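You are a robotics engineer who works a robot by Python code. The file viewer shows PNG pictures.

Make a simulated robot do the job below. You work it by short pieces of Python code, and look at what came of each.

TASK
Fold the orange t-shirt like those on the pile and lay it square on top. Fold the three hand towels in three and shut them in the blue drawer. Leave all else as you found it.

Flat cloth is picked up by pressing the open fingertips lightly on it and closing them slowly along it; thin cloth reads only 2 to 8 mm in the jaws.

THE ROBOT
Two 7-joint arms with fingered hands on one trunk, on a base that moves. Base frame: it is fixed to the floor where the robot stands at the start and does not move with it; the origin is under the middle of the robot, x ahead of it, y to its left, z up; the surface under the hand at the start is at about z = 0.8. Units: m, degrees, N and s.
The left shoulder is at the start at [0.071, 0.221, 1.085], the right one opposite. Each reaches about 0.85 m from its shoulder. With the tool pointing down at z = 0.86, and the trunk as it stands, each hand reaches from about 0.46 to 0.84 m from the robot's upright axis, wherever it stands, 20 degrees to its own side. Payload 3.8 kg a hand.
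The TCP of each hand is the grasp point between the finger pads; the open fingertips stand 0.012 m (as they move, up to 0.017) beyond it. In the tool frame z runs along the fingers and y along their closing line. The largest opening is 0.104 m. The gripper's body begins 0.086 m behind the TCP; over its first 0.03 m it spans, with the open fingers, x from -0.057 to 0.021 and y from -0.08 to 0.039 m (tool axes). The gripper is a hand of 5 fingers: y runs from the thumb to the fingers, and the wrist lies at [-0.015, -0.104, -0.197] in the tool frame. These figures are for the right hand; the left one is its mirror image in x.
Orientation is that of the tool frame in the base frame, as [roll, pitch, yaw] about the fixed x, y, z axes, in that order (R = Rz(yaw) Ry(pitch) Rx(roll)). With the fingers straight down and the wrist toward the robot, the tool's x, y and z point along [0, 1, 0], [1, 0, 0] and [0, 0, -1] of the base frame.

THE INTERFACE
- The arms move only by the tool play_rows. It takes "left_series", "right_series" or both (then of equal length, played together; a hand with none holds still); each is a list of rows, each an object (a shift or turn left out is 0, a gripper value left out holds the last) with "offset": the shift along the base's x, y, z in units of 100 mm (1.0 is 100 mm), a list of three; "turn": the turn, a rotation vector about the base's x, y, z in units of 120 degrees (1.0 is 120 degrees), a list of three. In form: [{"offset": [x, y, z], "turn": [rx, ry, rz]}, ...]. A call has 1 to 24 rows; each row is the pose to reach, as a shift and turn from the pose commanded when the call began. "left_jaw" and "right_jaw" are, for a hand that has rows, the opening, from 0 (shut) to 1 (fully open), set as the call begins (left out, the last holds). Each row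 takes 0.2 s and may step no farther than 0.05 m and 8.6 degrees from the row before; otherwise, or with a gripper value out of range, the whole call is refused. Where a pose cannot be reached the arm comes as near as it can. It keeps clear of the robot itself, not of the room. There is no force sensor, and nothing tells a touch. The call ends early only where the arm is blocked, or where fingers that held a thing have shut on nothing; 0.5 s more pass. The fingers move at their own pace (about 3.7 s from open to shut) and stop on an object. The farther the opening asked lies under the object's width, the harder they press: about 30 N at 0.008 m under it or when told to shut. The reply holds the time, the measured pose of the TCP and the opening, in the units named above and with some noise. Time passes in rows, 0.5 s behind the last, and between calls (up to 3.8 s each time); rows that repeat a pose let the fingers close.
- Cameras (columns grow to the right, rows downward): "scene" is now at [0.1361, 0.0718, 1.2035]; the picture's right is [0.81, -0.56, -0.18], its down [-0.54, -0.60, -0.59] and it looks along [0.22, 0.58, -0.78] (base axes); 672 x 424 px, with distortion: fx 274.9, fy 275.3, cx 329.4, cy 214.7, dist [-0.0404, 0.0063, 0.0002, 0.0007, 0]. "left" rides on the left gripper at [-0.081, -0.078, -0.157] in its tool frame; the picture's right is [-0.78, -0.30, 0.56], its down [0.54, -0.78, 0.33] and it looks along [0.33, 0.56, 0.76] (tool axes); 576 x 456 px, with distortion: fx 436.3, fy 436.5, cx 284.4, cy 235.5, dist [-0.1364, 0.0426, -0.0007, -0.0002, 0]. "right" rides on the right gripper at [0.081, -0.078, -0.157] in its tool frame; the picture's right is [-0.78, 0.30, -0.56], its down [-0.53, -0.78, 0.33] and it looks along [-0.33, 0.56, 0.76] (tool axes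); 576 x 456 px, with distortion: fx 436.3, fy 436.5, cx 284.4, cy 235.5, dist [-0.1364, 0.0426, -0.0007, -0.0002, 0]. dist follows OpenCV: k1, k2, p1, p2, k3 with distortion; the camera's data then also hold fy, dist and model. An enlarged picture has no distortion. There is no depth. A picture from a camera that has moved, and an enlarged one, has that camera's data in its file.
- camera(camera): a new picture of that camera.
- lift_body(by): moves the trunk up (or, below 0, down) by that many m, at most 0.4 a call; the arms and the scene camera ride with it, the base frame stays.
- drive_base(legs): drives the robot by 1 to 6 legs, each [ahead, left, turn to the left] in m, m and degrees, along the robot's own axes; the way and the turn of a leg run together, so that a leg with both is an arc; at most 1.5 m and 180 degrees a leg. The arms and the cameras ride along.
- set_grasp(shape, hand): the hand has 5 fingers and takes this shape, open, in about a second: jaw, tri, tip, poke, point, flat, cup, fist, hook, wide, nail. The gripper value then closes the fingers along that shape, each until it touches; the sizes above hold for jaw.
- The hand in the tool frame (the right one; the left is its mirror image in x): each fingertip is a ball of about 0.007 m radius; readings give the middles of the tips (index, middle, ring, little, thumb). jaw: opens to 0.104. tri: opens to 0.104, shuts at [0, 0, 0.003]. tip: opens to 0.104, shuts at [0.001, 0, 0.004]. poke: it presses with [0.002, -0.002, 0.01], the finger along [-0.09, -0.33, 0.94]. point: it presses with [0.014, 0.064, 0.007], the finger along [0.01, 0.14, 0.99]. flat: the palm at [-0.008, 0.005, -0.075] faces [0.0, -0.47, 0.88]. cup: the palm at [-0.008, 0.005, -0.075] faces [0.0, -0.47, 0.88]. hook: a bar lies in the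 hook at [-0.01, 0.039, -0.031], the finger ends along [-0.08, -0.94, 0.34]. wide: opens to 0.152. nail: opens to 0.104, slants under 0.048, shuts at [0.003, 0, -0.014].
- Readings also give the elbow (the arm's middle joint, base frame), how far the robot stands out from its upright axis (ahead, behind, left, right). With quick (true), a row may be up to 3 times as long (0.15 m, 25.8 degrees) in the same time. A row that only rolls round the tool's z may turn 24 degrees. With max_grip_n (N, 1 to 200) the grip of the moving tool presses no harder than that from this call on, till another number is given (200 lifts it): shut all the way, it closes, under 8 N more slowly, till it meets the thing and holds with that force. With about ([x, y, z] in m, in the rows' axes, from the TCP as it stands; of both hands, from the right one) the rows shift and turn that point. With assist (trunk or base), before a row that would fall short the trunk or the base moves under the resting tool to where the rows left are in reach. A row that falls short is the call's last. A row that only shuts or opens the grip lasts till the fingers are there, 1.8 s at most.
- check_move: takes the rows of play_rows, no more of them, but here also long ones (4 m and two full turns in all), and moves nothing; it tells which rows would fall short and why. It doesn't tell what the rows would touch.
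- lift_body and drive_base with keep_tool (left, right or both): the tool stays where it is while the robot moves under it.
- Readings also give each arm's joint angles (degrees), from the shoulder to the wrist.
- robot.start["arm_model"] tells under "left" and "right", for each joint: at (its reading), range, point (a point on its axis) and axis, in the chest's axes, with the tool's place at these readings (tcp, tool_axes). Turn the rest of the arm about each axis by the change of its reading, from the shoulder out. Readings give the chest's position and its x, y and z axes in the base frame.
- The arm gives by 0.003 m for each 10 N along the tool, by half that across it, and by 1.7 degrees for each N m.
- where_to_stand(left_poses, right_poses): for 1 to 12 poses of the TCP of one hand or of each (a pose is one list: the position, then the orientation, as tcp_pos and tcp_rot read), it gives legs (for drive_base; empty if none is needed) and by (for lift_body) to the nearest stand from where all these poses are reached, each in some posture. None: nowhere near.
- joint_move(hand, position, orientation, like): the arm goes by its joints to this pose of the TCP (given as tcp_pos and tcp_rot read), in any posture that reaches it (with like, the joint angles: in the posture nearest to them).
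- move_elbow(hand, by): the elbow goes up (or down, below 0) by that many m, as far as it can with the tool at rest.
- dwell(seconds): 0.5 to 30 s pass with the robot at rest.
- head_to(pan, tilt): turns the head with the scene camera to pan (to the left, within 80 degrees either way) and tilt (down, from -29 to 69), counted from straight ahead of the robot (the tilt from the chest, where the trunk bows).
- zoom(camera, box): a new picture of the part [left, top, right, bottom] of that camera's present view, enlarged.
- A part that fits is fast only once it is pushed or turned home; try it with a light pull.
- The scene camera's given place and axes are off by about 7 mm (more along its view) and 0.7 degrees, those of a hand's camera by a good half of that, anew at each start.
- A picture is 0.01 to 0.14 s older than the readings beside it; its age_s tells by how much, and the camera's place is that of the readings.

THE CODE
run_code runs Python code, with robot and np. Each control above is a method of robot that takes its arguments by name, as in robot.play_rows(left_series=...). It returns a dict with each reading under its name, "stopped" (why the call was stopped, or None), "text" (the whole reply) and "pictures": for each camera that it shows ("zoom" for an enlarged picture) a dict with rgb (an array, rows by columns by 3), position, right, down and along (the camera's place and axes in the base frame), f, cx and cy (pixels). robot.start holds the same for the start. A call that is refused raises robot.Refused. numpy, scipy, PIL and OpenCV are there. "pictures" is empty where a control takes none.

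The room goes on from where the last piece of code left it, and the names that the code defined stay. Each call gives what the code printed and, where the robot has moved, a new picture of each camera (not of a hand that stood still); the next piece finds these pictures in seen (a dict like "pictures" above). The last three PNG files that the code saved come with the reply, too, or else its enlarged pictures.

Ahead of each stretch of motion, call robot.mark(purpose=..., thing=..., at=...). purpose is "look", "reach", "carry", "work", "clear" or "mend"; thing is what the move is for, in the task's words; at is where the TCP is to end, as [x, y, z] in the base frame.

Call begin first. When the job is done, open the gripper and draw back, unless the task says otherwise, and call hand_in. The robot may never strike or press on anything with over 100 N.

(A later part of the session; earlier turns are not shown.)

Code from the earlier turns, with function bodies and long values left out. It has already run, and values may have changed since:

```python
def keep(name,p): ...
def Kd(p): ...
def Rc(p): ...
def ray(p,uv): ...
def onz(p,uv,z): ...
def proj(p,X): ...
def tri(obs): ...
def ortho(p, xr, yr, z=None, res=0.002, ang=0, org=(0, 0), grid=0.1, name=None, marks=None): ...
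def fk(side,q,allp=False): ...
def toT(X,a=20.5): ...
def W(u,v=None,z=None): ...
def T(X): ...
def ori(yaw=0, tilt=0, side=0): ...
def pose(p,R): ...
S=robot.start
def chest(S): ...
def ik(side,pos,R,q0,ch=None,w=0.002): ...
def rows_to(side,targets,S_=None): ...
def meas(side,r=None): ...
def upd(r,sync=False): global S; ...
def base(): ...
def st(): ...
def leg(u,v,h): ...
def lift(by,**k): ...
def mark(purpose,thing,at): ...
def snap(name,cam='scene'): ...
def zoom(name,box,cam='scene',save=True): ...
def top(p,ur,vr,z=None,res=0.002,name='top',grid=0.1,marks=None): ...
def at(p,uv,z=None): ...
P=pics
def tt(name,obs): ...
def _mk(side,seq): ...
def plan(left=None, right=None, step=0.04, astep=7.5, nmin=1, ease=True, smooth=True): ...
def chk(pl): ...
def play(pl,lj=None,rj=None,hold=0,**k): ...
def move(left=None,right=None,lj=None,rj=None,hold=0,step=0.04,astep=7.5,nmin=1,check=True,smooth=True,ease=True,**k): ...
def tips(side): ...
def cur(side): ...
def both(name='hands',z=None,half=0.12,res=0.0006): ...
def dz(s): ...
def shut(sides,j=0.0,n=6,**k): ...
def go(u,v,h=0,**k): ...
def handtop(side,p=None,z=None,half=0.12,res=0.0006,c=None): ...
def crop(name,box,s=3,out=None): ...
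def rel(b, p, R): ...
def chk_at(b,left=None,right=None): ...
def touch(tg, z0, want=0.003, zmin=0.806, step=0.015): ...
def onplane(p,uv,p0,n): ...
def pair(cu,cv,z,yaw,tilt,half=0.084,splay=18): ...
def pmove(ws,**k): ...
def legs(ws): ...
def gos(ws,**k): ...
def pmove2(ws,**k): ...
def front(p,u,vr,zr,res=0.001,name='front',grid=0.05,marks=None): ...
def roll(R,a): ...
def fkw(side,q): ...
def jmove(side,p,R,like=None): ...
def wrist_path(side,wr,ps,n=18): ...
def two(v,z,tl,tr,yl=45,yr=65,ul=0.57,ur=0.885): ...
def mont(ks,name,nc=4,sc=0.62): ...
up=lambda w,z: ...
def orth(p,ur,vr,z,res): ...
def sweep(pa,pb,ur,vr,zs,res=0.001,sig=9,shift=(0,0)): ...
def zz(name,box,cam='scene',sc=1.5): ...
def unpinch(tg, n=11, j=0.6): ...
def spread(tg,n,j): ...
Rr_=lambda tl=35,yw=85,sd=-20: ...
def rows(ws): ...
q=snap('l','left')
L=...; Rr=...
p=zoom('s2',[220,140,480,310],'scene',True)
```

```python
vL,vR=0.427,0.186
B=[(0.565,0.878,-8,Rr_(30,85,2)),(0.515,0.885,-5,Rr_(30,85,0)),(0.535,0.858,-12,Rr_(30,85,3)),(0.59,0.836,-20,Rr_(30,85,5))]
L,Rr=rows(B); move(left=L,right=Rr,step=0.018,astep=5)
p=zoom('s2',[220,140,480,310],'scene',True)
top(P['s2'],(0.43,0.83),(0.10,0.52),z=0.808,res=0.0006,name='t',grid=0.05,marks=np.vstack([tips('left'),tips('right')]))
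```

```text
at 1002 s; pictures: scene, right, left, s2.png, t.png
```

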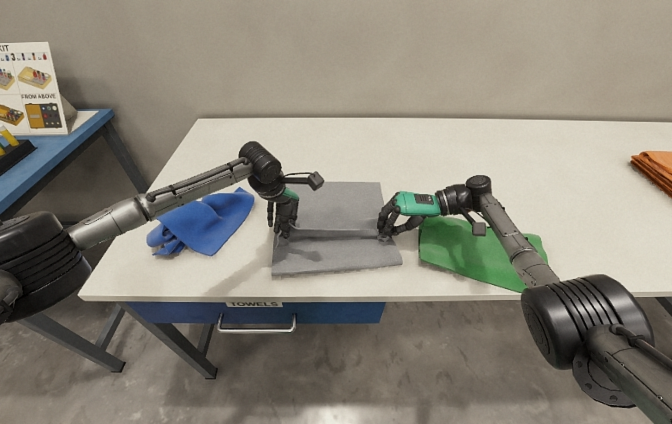

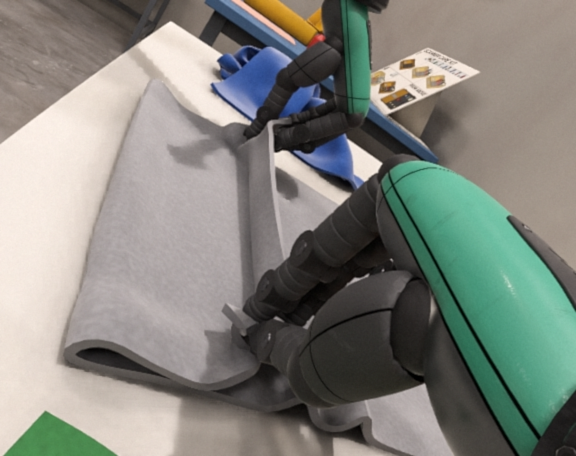

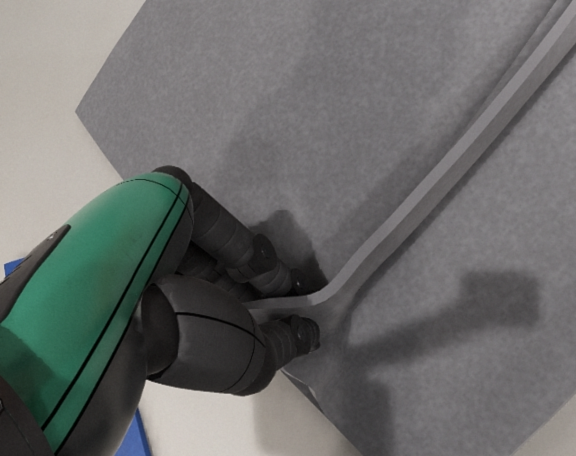

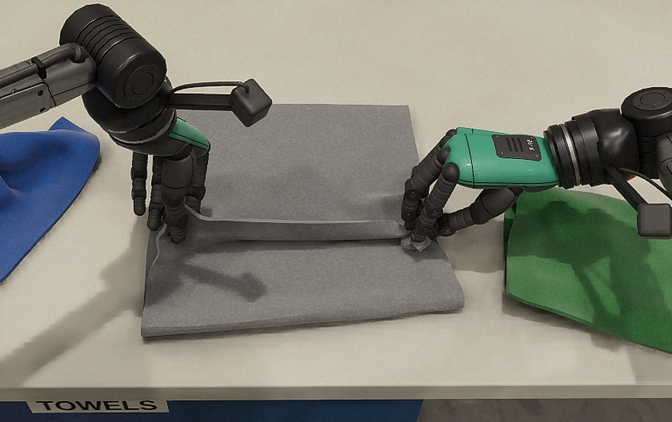

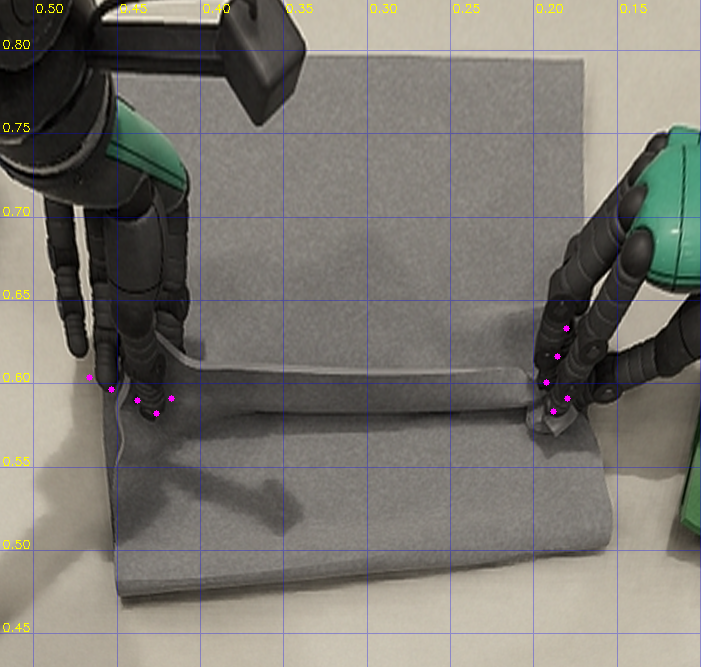

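```python
mark('mend','grey hand towel',(0.57,0.427,0.835))
vL,vR=0.426,0.189
B=[(0.54,0.90,0,Rr_(32,85,-3)),(0.475,0.945,16,Rr_(34,85,-15)),(0.437,0.945,26,Rr_(35,85,-20))]
L,Rr=rows(B); print(chk(plan(L,Rr,step=0.022))[:300]); move(left=L,right=Rr,step=0.022)
p=zoom('s2',[220,140,480,310],'scene',True)
print(at(p,[(217,105),(409,106)],0.803).round(3))
```

```text
every row is in reach
[[0.801 0.405 0.803]
 [0.799 0.167 0.803]]
at 1006 s; pictures: scene, right, left, s2.png
```

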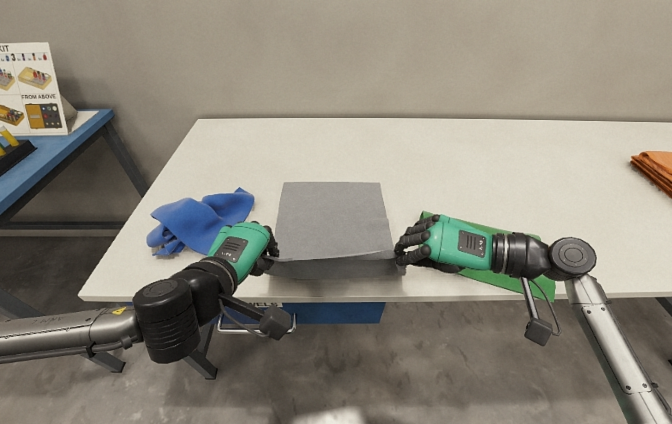

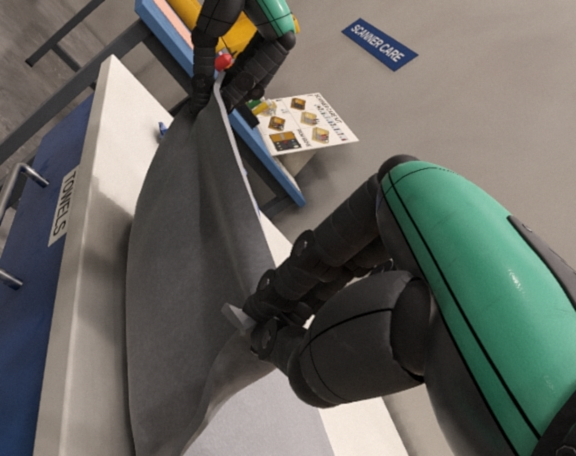

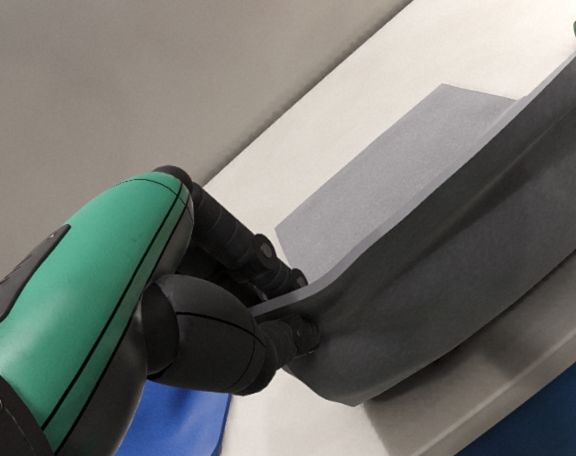

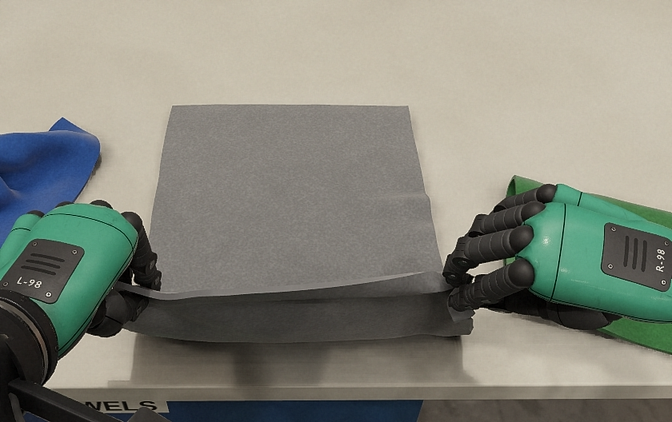

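```python
mark('work','grey hand towel',(0.579,0.426,0.836))
B=[(0.497,0.927,10,Rr_(33,85,-8)),(0.553,0.873,-8,Rr_(31,85,2)),(0.579,0.836,-20,Rr_(30,85,5))]
L,Rr=rows(B); move(left=L,right=Rr,step=0.02,astep=5)
p=zoom('s2',[220,140,480,310],'scene',True)
top(P['s2'],(0.43,0.83),(0.10,0.52),z=0.808,res=0.0006,name='t',grid=0.05,marks=np.vstack([tips('left'),tips('right')]))
```

```text
at 1008 s; pictures: scene, right, left, s2.png, t.png
```

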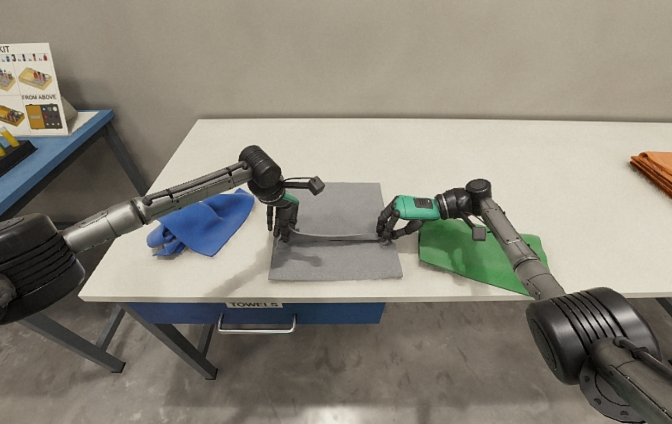

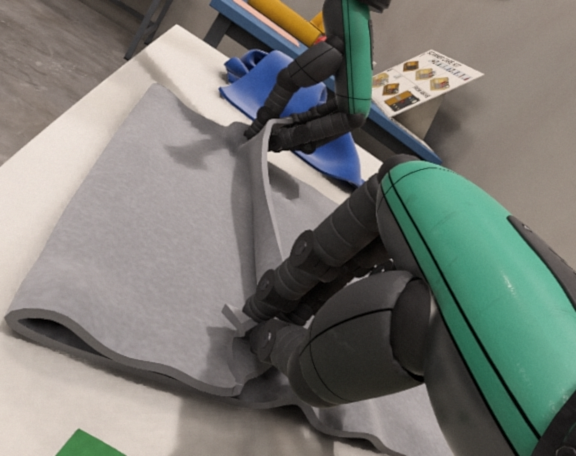

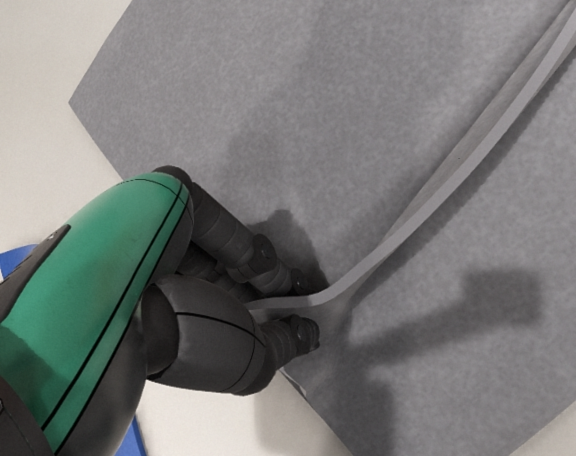

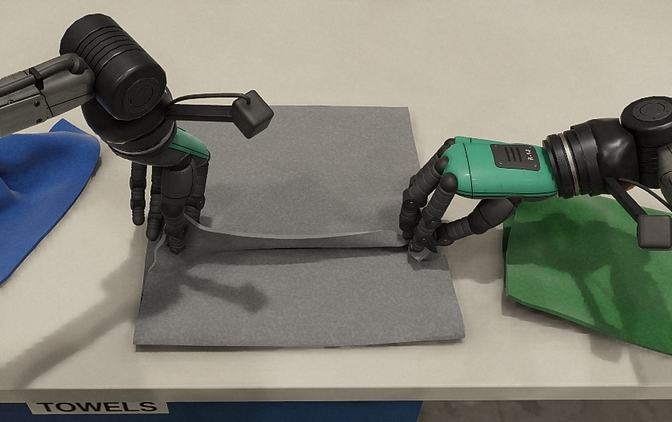

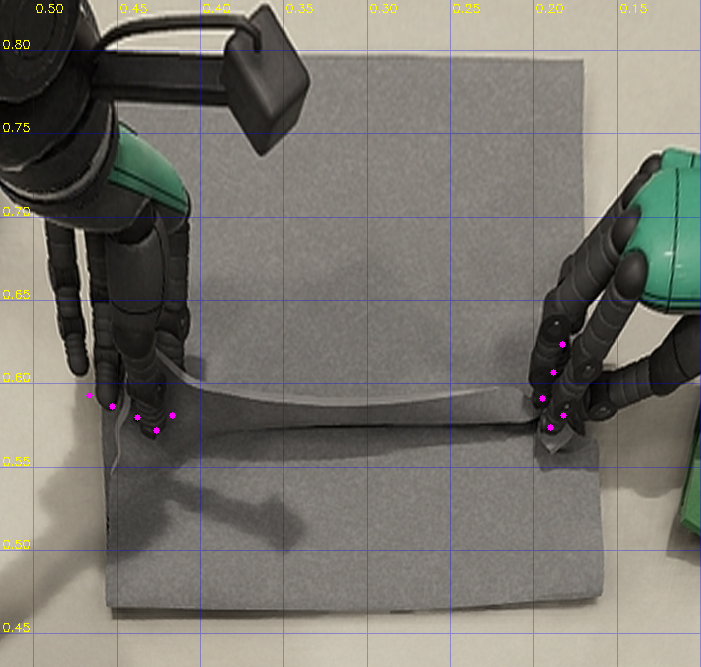

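```python
mark('clear','grey hand towel',(0.66,0.426,0.88))
shut(['left','right'],0.25,n=4)
L=[((0.615,0.43,0.837),ori(-12,-18)),((0.65,0.43,0.85),ori(-12,-12)),((0.66,0.43,0.89),ori(-14,-5))]
Rr=[((0.595,0.166,0.838),ori(83,30,0)),((0.607,0.148,0.855),ori(78,28,-5)),((0.62,0.15,0.90),ori(62,22,-5))]
print(chk(plan(L,Rr,step=0.018))[:300]); move(left=L,right=Rr,step=0.018)
p=zoom('s2',[220,140,480,310],'scene',True)
```

```text
every row is in reach
at 1011 s; pictures: scene, right, left, s2.png
```

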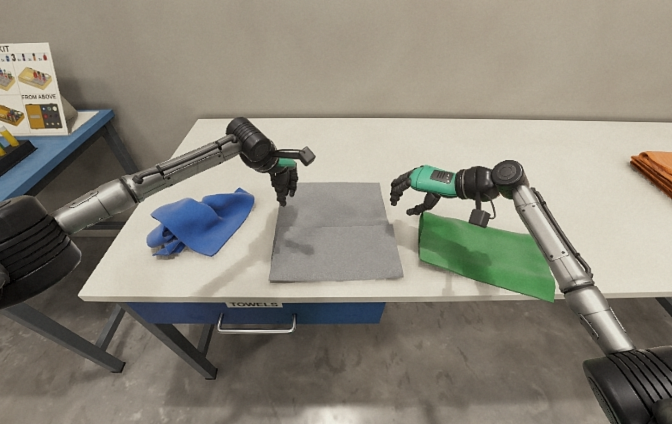

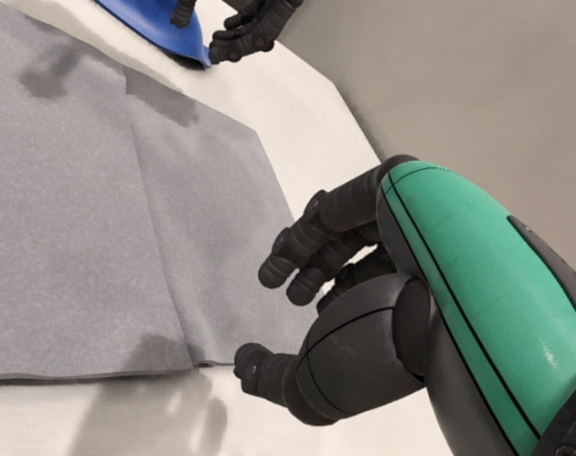

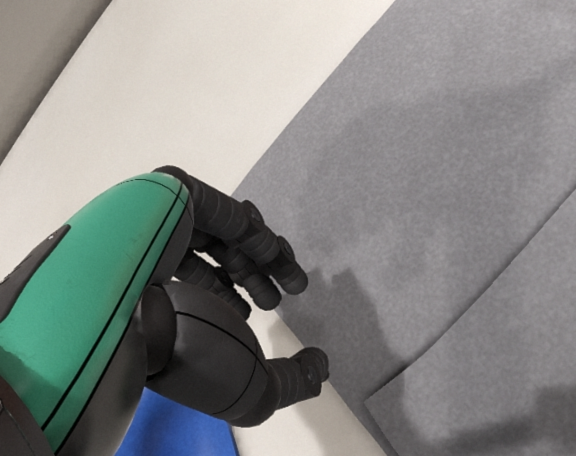

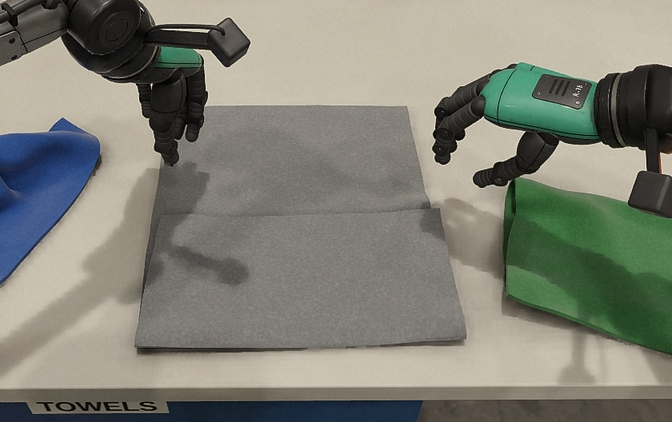

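```python
top(P['s2'],(0.43,0.83),(0.05,0.52),z=0.81,res=0.0007,name='t',grid=0.05)
mark('reach','grey hand towel',(0.748,0.42,0.813))
move(left=[((0.648,0.424,0.885),ori(-16,0))],right=[((0.64,0.205,0.895),ori(18,4))],lj=0.6,rj=0.6)
go(0.135,0.319,0)
move(left=[((0.748,0.42,0.845),ori(-16,0))],right=[((0.746,0.213,0.845),ori(14,0))],step=0.025)
st(); both(z=0.809,half=0.1,res=0.0004)
```

```text
t 1015.9 base [0.135 0.321 0.4  ] trunk [-0.285, 0.171] chest [0.128 0.321 1.213] pitch 4.5
  left [0.749  0.4197 0.8447] cmd [0.748 0.42  0.845] rot [-179.9   -0.1   94.2] w 0.0626 q [65.3, 31.4, -74.9, 77.9, 45.0, -52.5, 36.5] elb [0.4  0.67 1.09]
  right [0.7471 0.213  0.8443] cmd [0.746 0.213 0.845] rot [-179.9   -0.1  124.3] w 0.0641 q [39.6, 15.3, -31.1, 79.5, 21.3, -67.3, 13.8] elb [0.35 0.04 0.99]
at 1016 s; pictures: scene, right, left, t.png, hands.png
```

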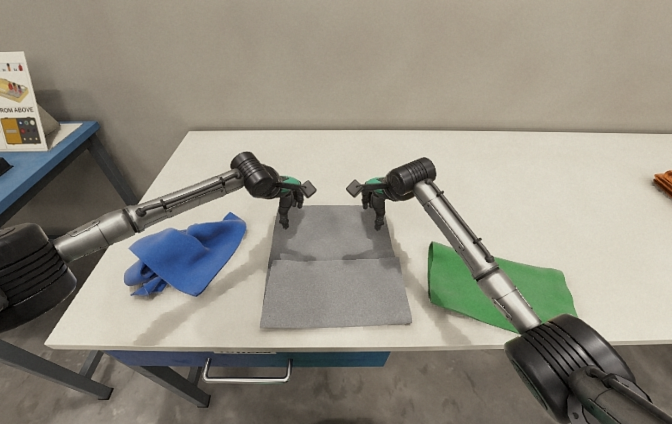

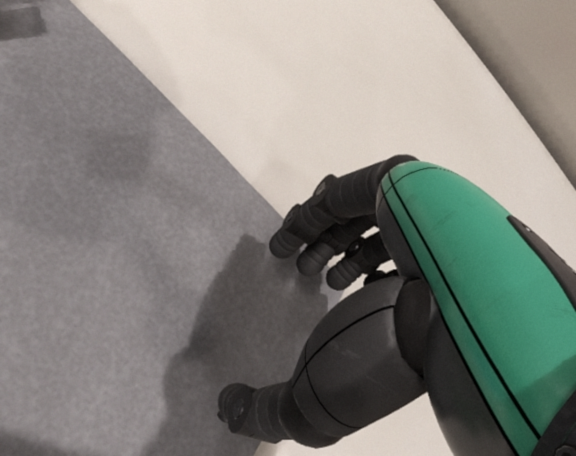

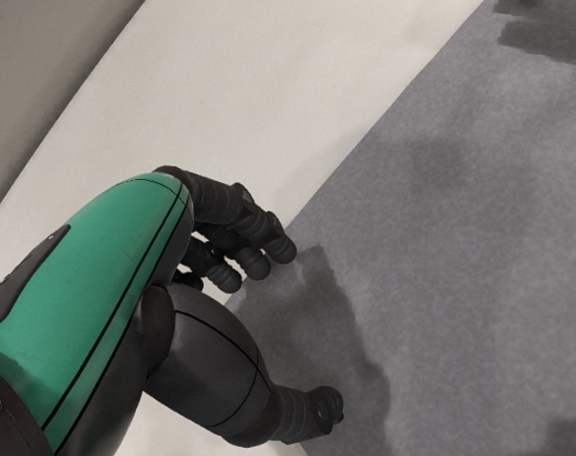

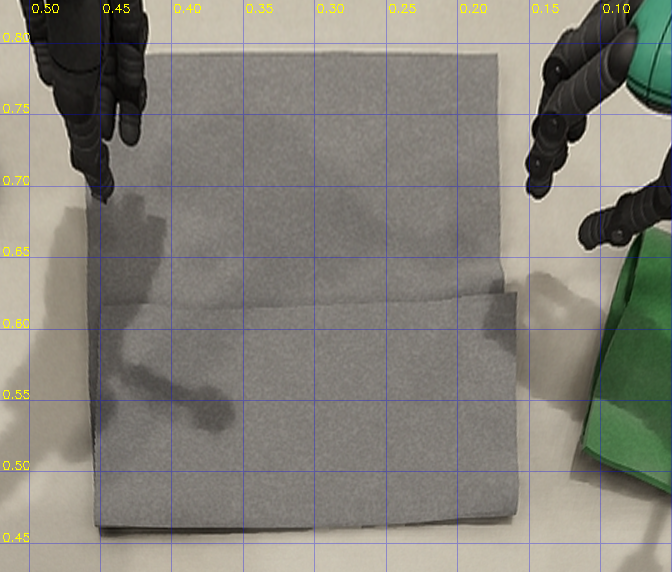

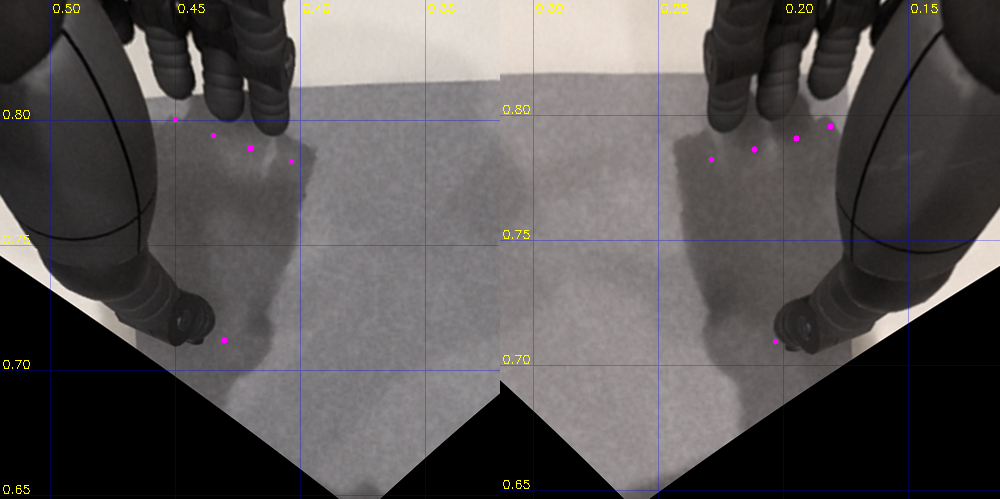

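```python
touch({'left':(0.756,0.421),'right':(0.758,0.212)},{'left':0.8128,'right':0.8138},want=0.003,zmin=0.807)
spread({'left':(-0.028,0.0),'right':(-0.028,0.0)},11,0.0)
mark('work','grey hand towel',(0.555,0.425,0.845))
cl,cr=cur('left'),cur('right'); print(cl,cr)
move(left=[((cl[0]-0.008,cl[1],0.84),ori(-16,4))],right=[((cr[0]-0.008,cr[1],0.84),ori(14,4))],step=0.015)
p=zoom('s2',[220,150,450,340],'scene',True)
```

```text
{'left': (0.8128, 0.0043), 'right': (0.8138, 0.003)}
[0.72908467 0.42871785 0.8128    ] [0.73083172 0.20522619 0.8138    ]
at 1021 s; pictures: scene, right, left, s2.png
```

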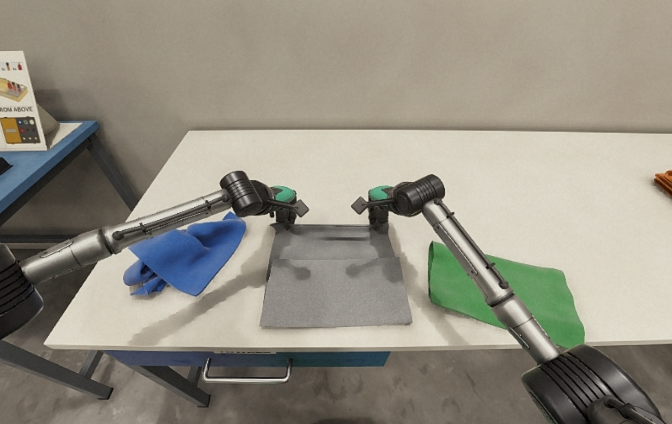

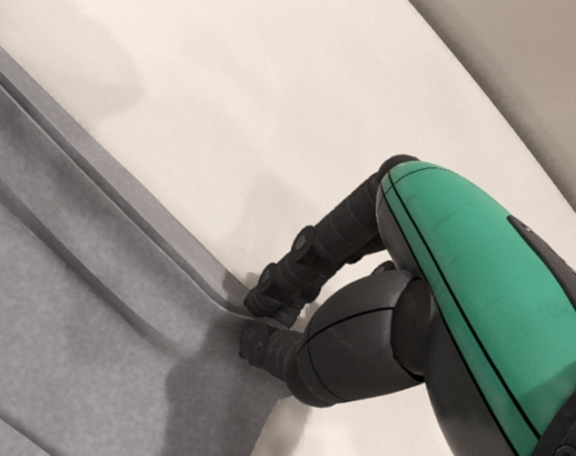

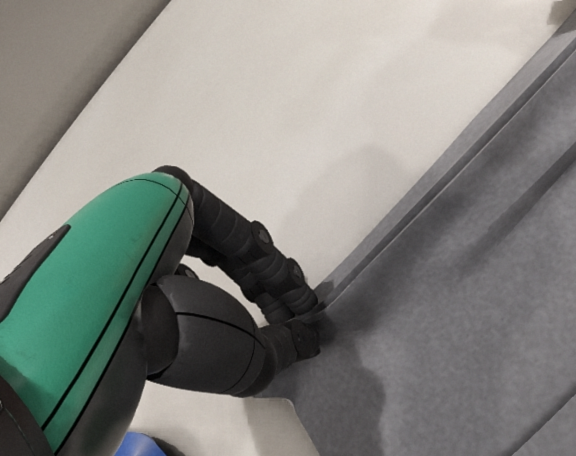

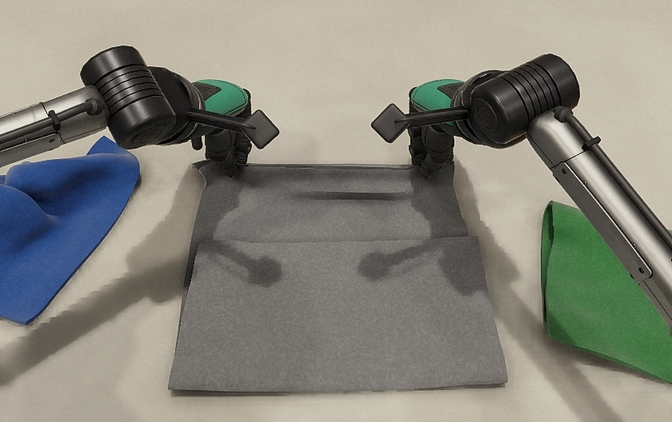

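```python
vL,vR=0.425,0.201
F=[(0.69,0.875,11),(0.63,0.905,22),(0.585,0.882,35),(0.556,0.847,45)]
L=[((u,vL+0.003*(i==0),z),ori(-17,t)) for i,(u,z,t) in enumerate(F)]; Rr=[((u,vR+0.003*(i==0),z),ori(14,t)) for i,(u,z,t) in enumerate(F)]
print(chk(plan(L,Rr,step=0.02,astep=5))[:300]); move(left=L,right=Rr,step=0.02,astep=5)
st(); p=zoom('s2',[220,200,450,345],'scene',True)
top(P['s2'],(0.43,0.70),(0.10,0.52),z=0.815,res=0.0006,name='t',grid=0.05,marks=np.vstack([tips('left'),tips('right')]))
```

```text
every row is in reach
t 1023.4 base [0.135 0.321 0.4  ] trunk [-0.285, 0.171] chest [0.128 0.321 1.214] pitch 4.5
  left [0.5566 0.4238 0.8458] cmd [0.556 0.425 0.847] rot [135.2   0.2  93.1] w 0.0 q [20.6, 57.8, -72.1, 121.5, -62.3, -49.7, 107.7] elb [0.23 0.77 1.04]
  right [0.5566 0.2021 0.846 ] cmd [0.556 0.201 0.847] rot [135.3  -0.1 124.3] w 0.0 q [-27.3, 14.0, -12.9, 122.2, -29.1, -7.6, 34.4] elb [0.04 0.04 0.95]
at 1024 s; pictures: scene, right, left, s2.png, t.png
```

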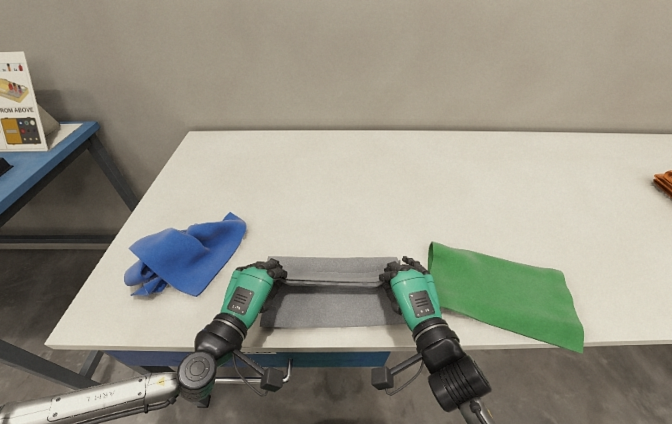

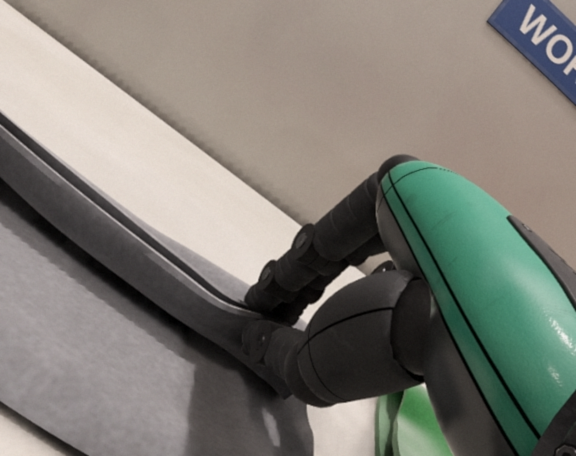

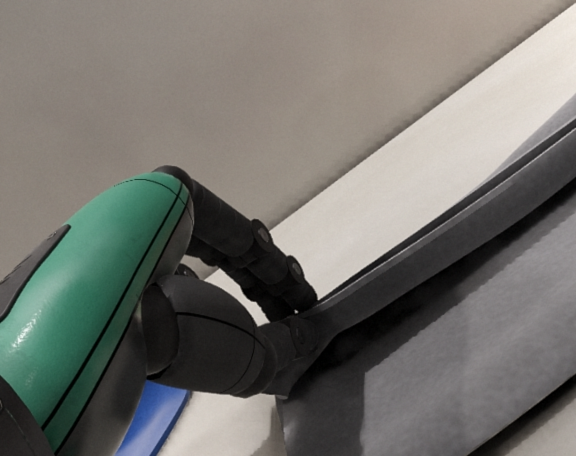

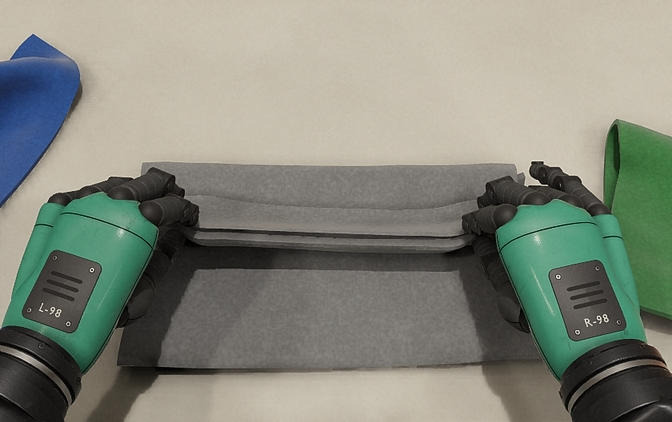

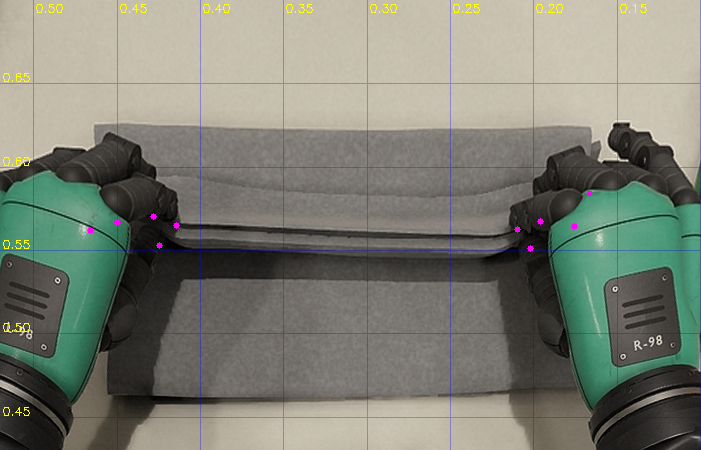

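```python
mark('clear','grey hand towel',(0.50,0.425,0.86))
shut(['left','right'],0.3,n=5)
L=[((0.525,0.428,0.848),ori(-17,38)),((0.495,0.43,0.856),ori(-16,28))]; Rr=[((0.525,0.198,0.848),ori(14,38)),((0.495,0.196,0.856),ori(13,28))]
print(chk(plan(L,Rr,step=0.02,astep=5))[:300]); move(left=L,right=Rr,step=0.02,astep=5)
st(); p=zoom('s2',[220,200,450,345],'scene',True)
```

```text
every row is in reach
t 1027.3 base [0.135 0.321 0.4  ] trunk [-0.285, 0.171] chest [0.128 0.321 1.214] pitch 4.5
  left [0.4962 0.43   0.8552] cmd [0.495 0.43  0.856] rot [151.9   0.2  94.2] w 0.032 q [21.1, 65.0, -72.4, 137.6, -34.5, -55.9, 87.5] elb [0.22 0.8  1.07]
  right [0.4952 0.1962 0.8555] cmd [0.495 0.196 0.856] rot [151.9   0.  123.4] w 0.0335 q [-32.0, 28.1, -17.2, 138.4, -20.0, -34.7, 34.2] elb [ 0.04 -0.03  0.98]
at 1027 s; pictures: scene, right, left, s2.png
```

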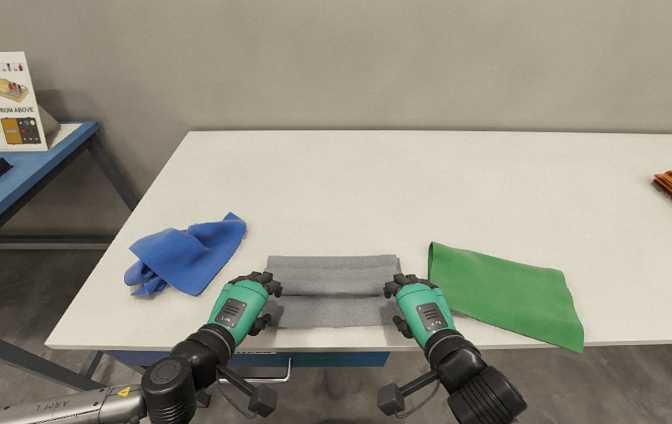

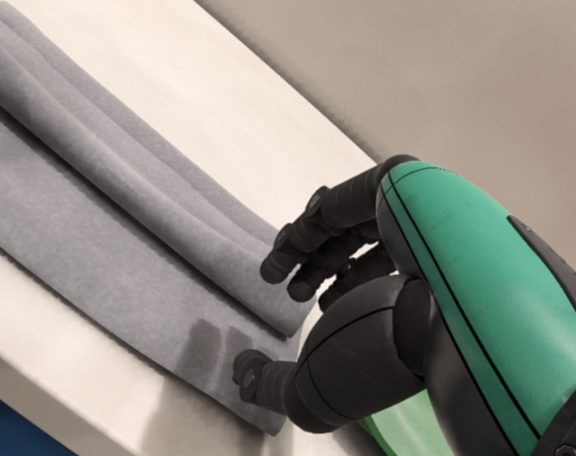

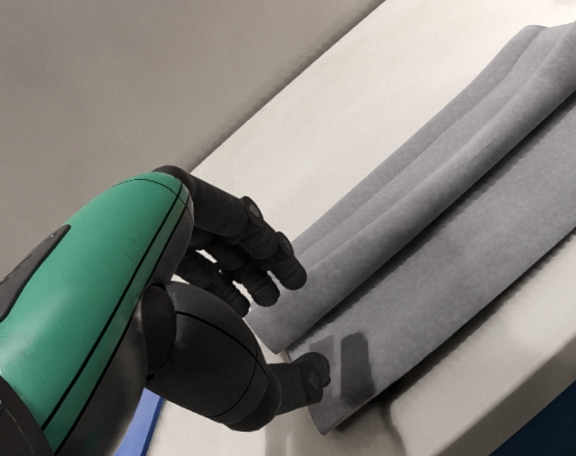

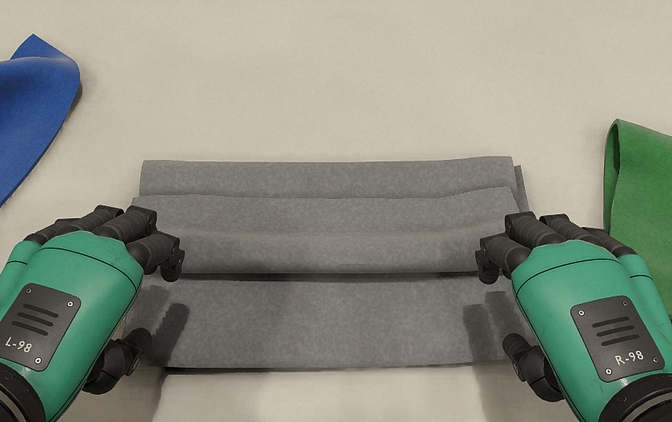

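```python
mark('work','grey hand towel',(0.61,0.41,0.823))
L=[((0.535,0.424,0.875),ori(-15,20)),((0.585,0.413,0.872),ori(-11,5)),((0.61,0.409,0.853),ori(-9,-1.5))]
Rr=[((0.535,0.202,0.875),ori(12,20)),((0.585,0.212,0.872),ori(10,5)),((0.613,0.215,0.853),ori(8,-1.5))]
print(chk(plan(L,Rr))[:300]); move(left=L,right=Rr,lj=0.07,rj=0.07)
st(); both(z=0.824,half=0.1,res=0.0004)
```

```text
every row is in reach
t 1028.7 base [0.135 0.321 0.4  ] trunk [-0.285, 0.171] chest [0.129 0.321 1.214] pitch 4.5
  left [0.611  0.4084 0.8525] cmd [0.61  0.409 0.853] rot [-178.4    0.2  101.5] w 0.0072 q [48.1, 41.8, -65.6, 112.2, 27.2, -72.6, 56.7] elb [0.34 0.72 1.05]
  right [0.6135 0.2161 0.8528] cmd [0.613 0.215 0.853] rot [-178.     0.   118.6] w 0.0083 q [16.5, 16.6, -25.5, 112.7, 8.2, -82.8, 22.3] elb [0.25 0.03 0.94]
at 1029 s; pictures: scene, right, left, hands.png
```

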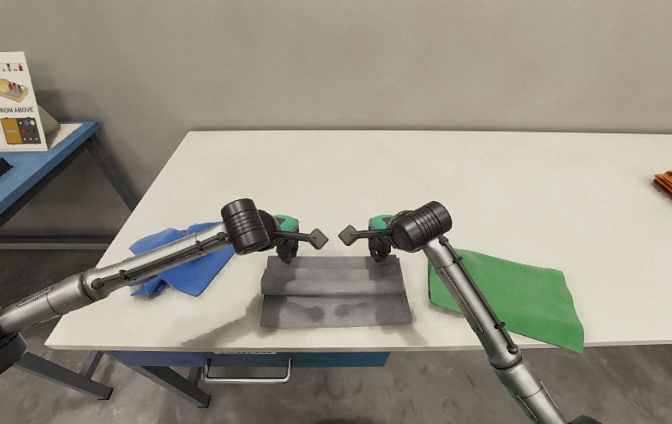

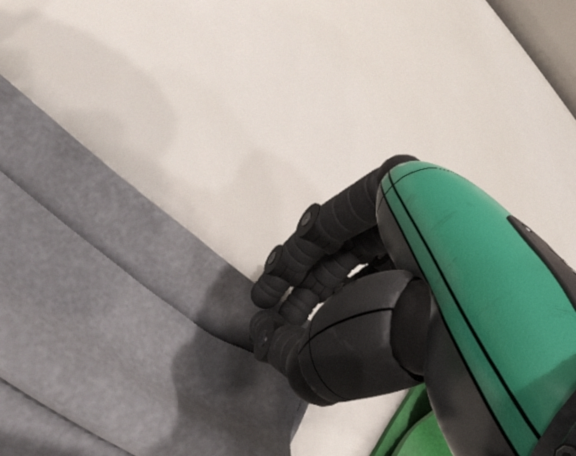

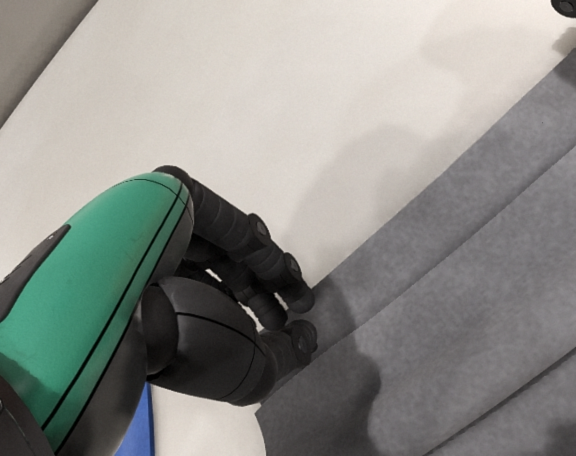

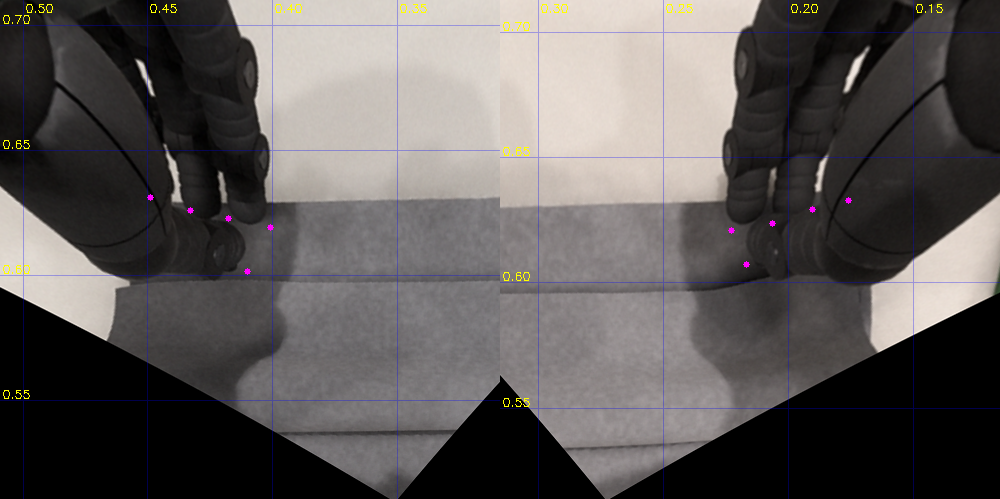

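```python
touch({'left':(0.615,0.409),'right':(0.616,0.22)},{'left':0.8225,'right':0.8235},want=0.0025,zmin=0.816)
spread({'left':(-0.023,0.0),'right':(-0.023,0.0)},7,0.45)
print(dz('left'),dz('right')); both(z=0.82,half=0.1,res=0.0004)
```

```text
{'left': (0.8225, 0.002), 'right': (0.8235, 0.0025)}
0.00039999999999995595 9.999999999998899e-05
at 1032 s; pictures: scene, right, left, hands.png
```

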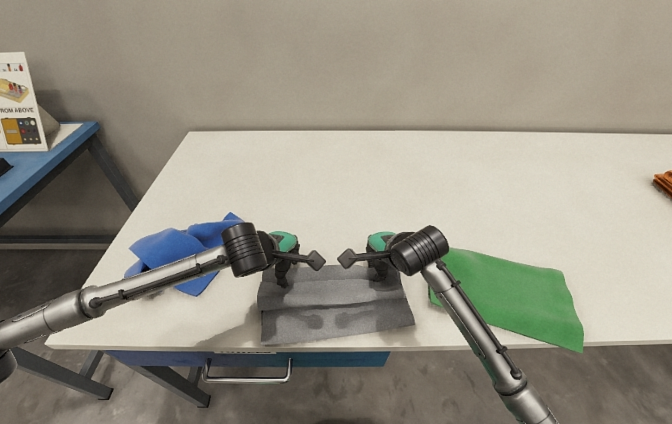

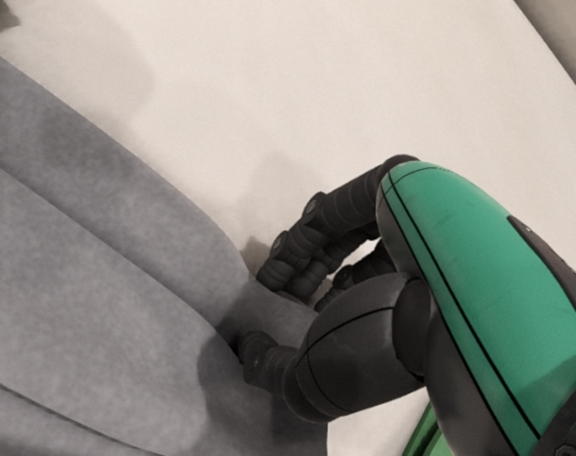

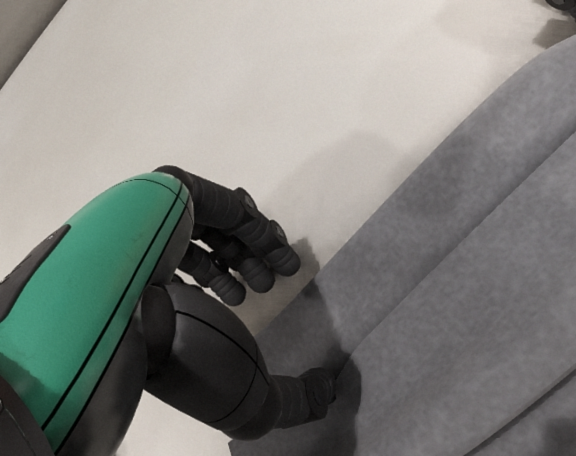

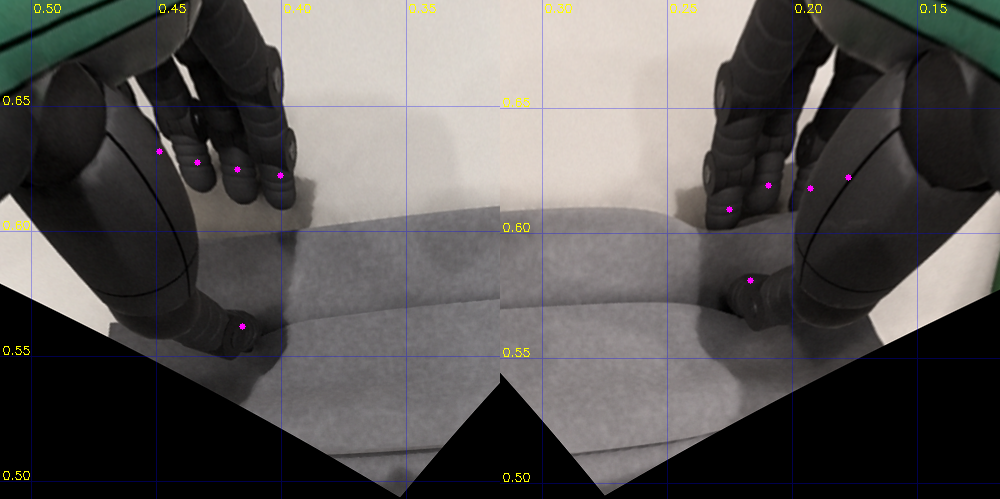

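```python
st(); print(S['text'][:600]); print(np.round(tips('right'),4))
p=zoom('s2',[235,225,445,360],'scene',True); zz('rz',[150,200,420,456],'right')
```

```text
t 1031.7 base [0.135 0.321 0.4  ] trunk [-0.285, 0.171] chest [0.128 0.321 1.214] pitch 4.5
  left [0.5928 0.4115 0.8229] cmd [0.5923 0.4126 0.8225] rot [-178.3    0.2  101.5] w 0.0479 q [45.0, 43.3, -68.0, 113.0, 23.1, -69.7, 59.5] elb [0.33 0.72 1.04]
  right [0.5932 0.2167 0.8236] cmd [0.5932 0.2168 0.8235] rot [-178.3    0.   118.5] w 0.031 q [11.1, 17.8, -26.4, 113.9, 5.8, -78.4, 23.7] elb [0.23 0.02 0.93]
t: 1031.7
left_tcp_pos: [0.4132, 0.5916, 0.8229]
left_tcp_rot: [-178.3, 0.2, 101.5]
left_gripper_width: 0.0479
left_shape: jaw
left_fingertips: [[-0.0062, 0.0311, 0.0042], [0.011, 0.0308, 0.0034], [0.0274, 0.0307, 0.0001], [0.0431, 0.0327, -0.0125], [-0.0004, -0.0312, 0.0031]]
left_joint angles: [45.0, 43.3, -68.0, 113.0, 23.1, -69.7, 59.5]
left_elbow: [0.0552, 0.7909, 1.0421]
right_tcp_pos: [0.4812, 0.409, 0.8236]
right_tcp_rot: [-178.3, 0.0, 118.5]
right_gripper_width: 0.031
right_shape: jaw
right_fingertips: [[0.0062, 0.0177, 0.003], [-0.0107, 0.025, 0.003], [-0.0272, 0.021, -0.0006], [-0.0
[[0.6097 0.2253 0.8201]
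 [0.6194 0.2096 0.8199]
 [0.6179 0.1927 0.8236]
 [0.6225 0.1776 0.8347]
 [0.5813 0.2169 0.8242]]
at 1032 s; pictures: s2.png, rz.png
```

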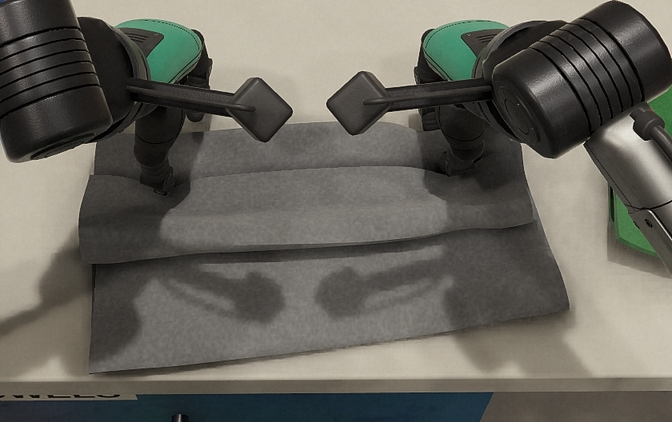

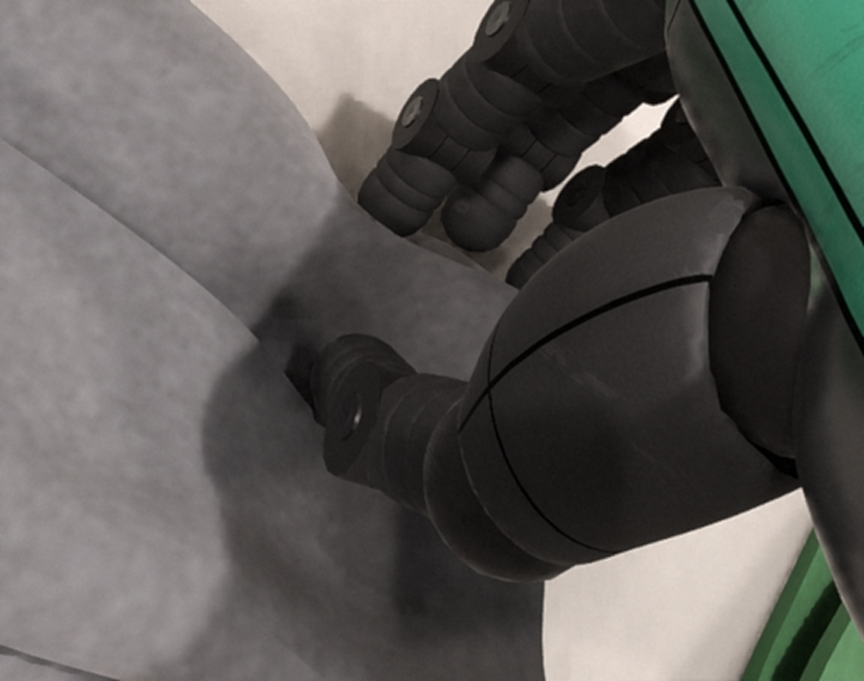

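```python
cl,cr=cur('left'),cur('right')
move(left=[((cl[0]-0.003,cl[1],0.8285),None),((cl[0]-0.035,cl[1]+0.003,0.8305),None)],right=[((cr[0]-0.003,cr[1],0.829),None),((cr[0]-0.037,cr[1]-0.003,0.831),None)],step=0.008)
p=zoom('s2',[235,225,445,360],'scene',True); both(z=0.825,half=0.1,res=0.0004)
```

```text
at 1034 s; pictures: scene, right, left, s2.png, hands.png
```

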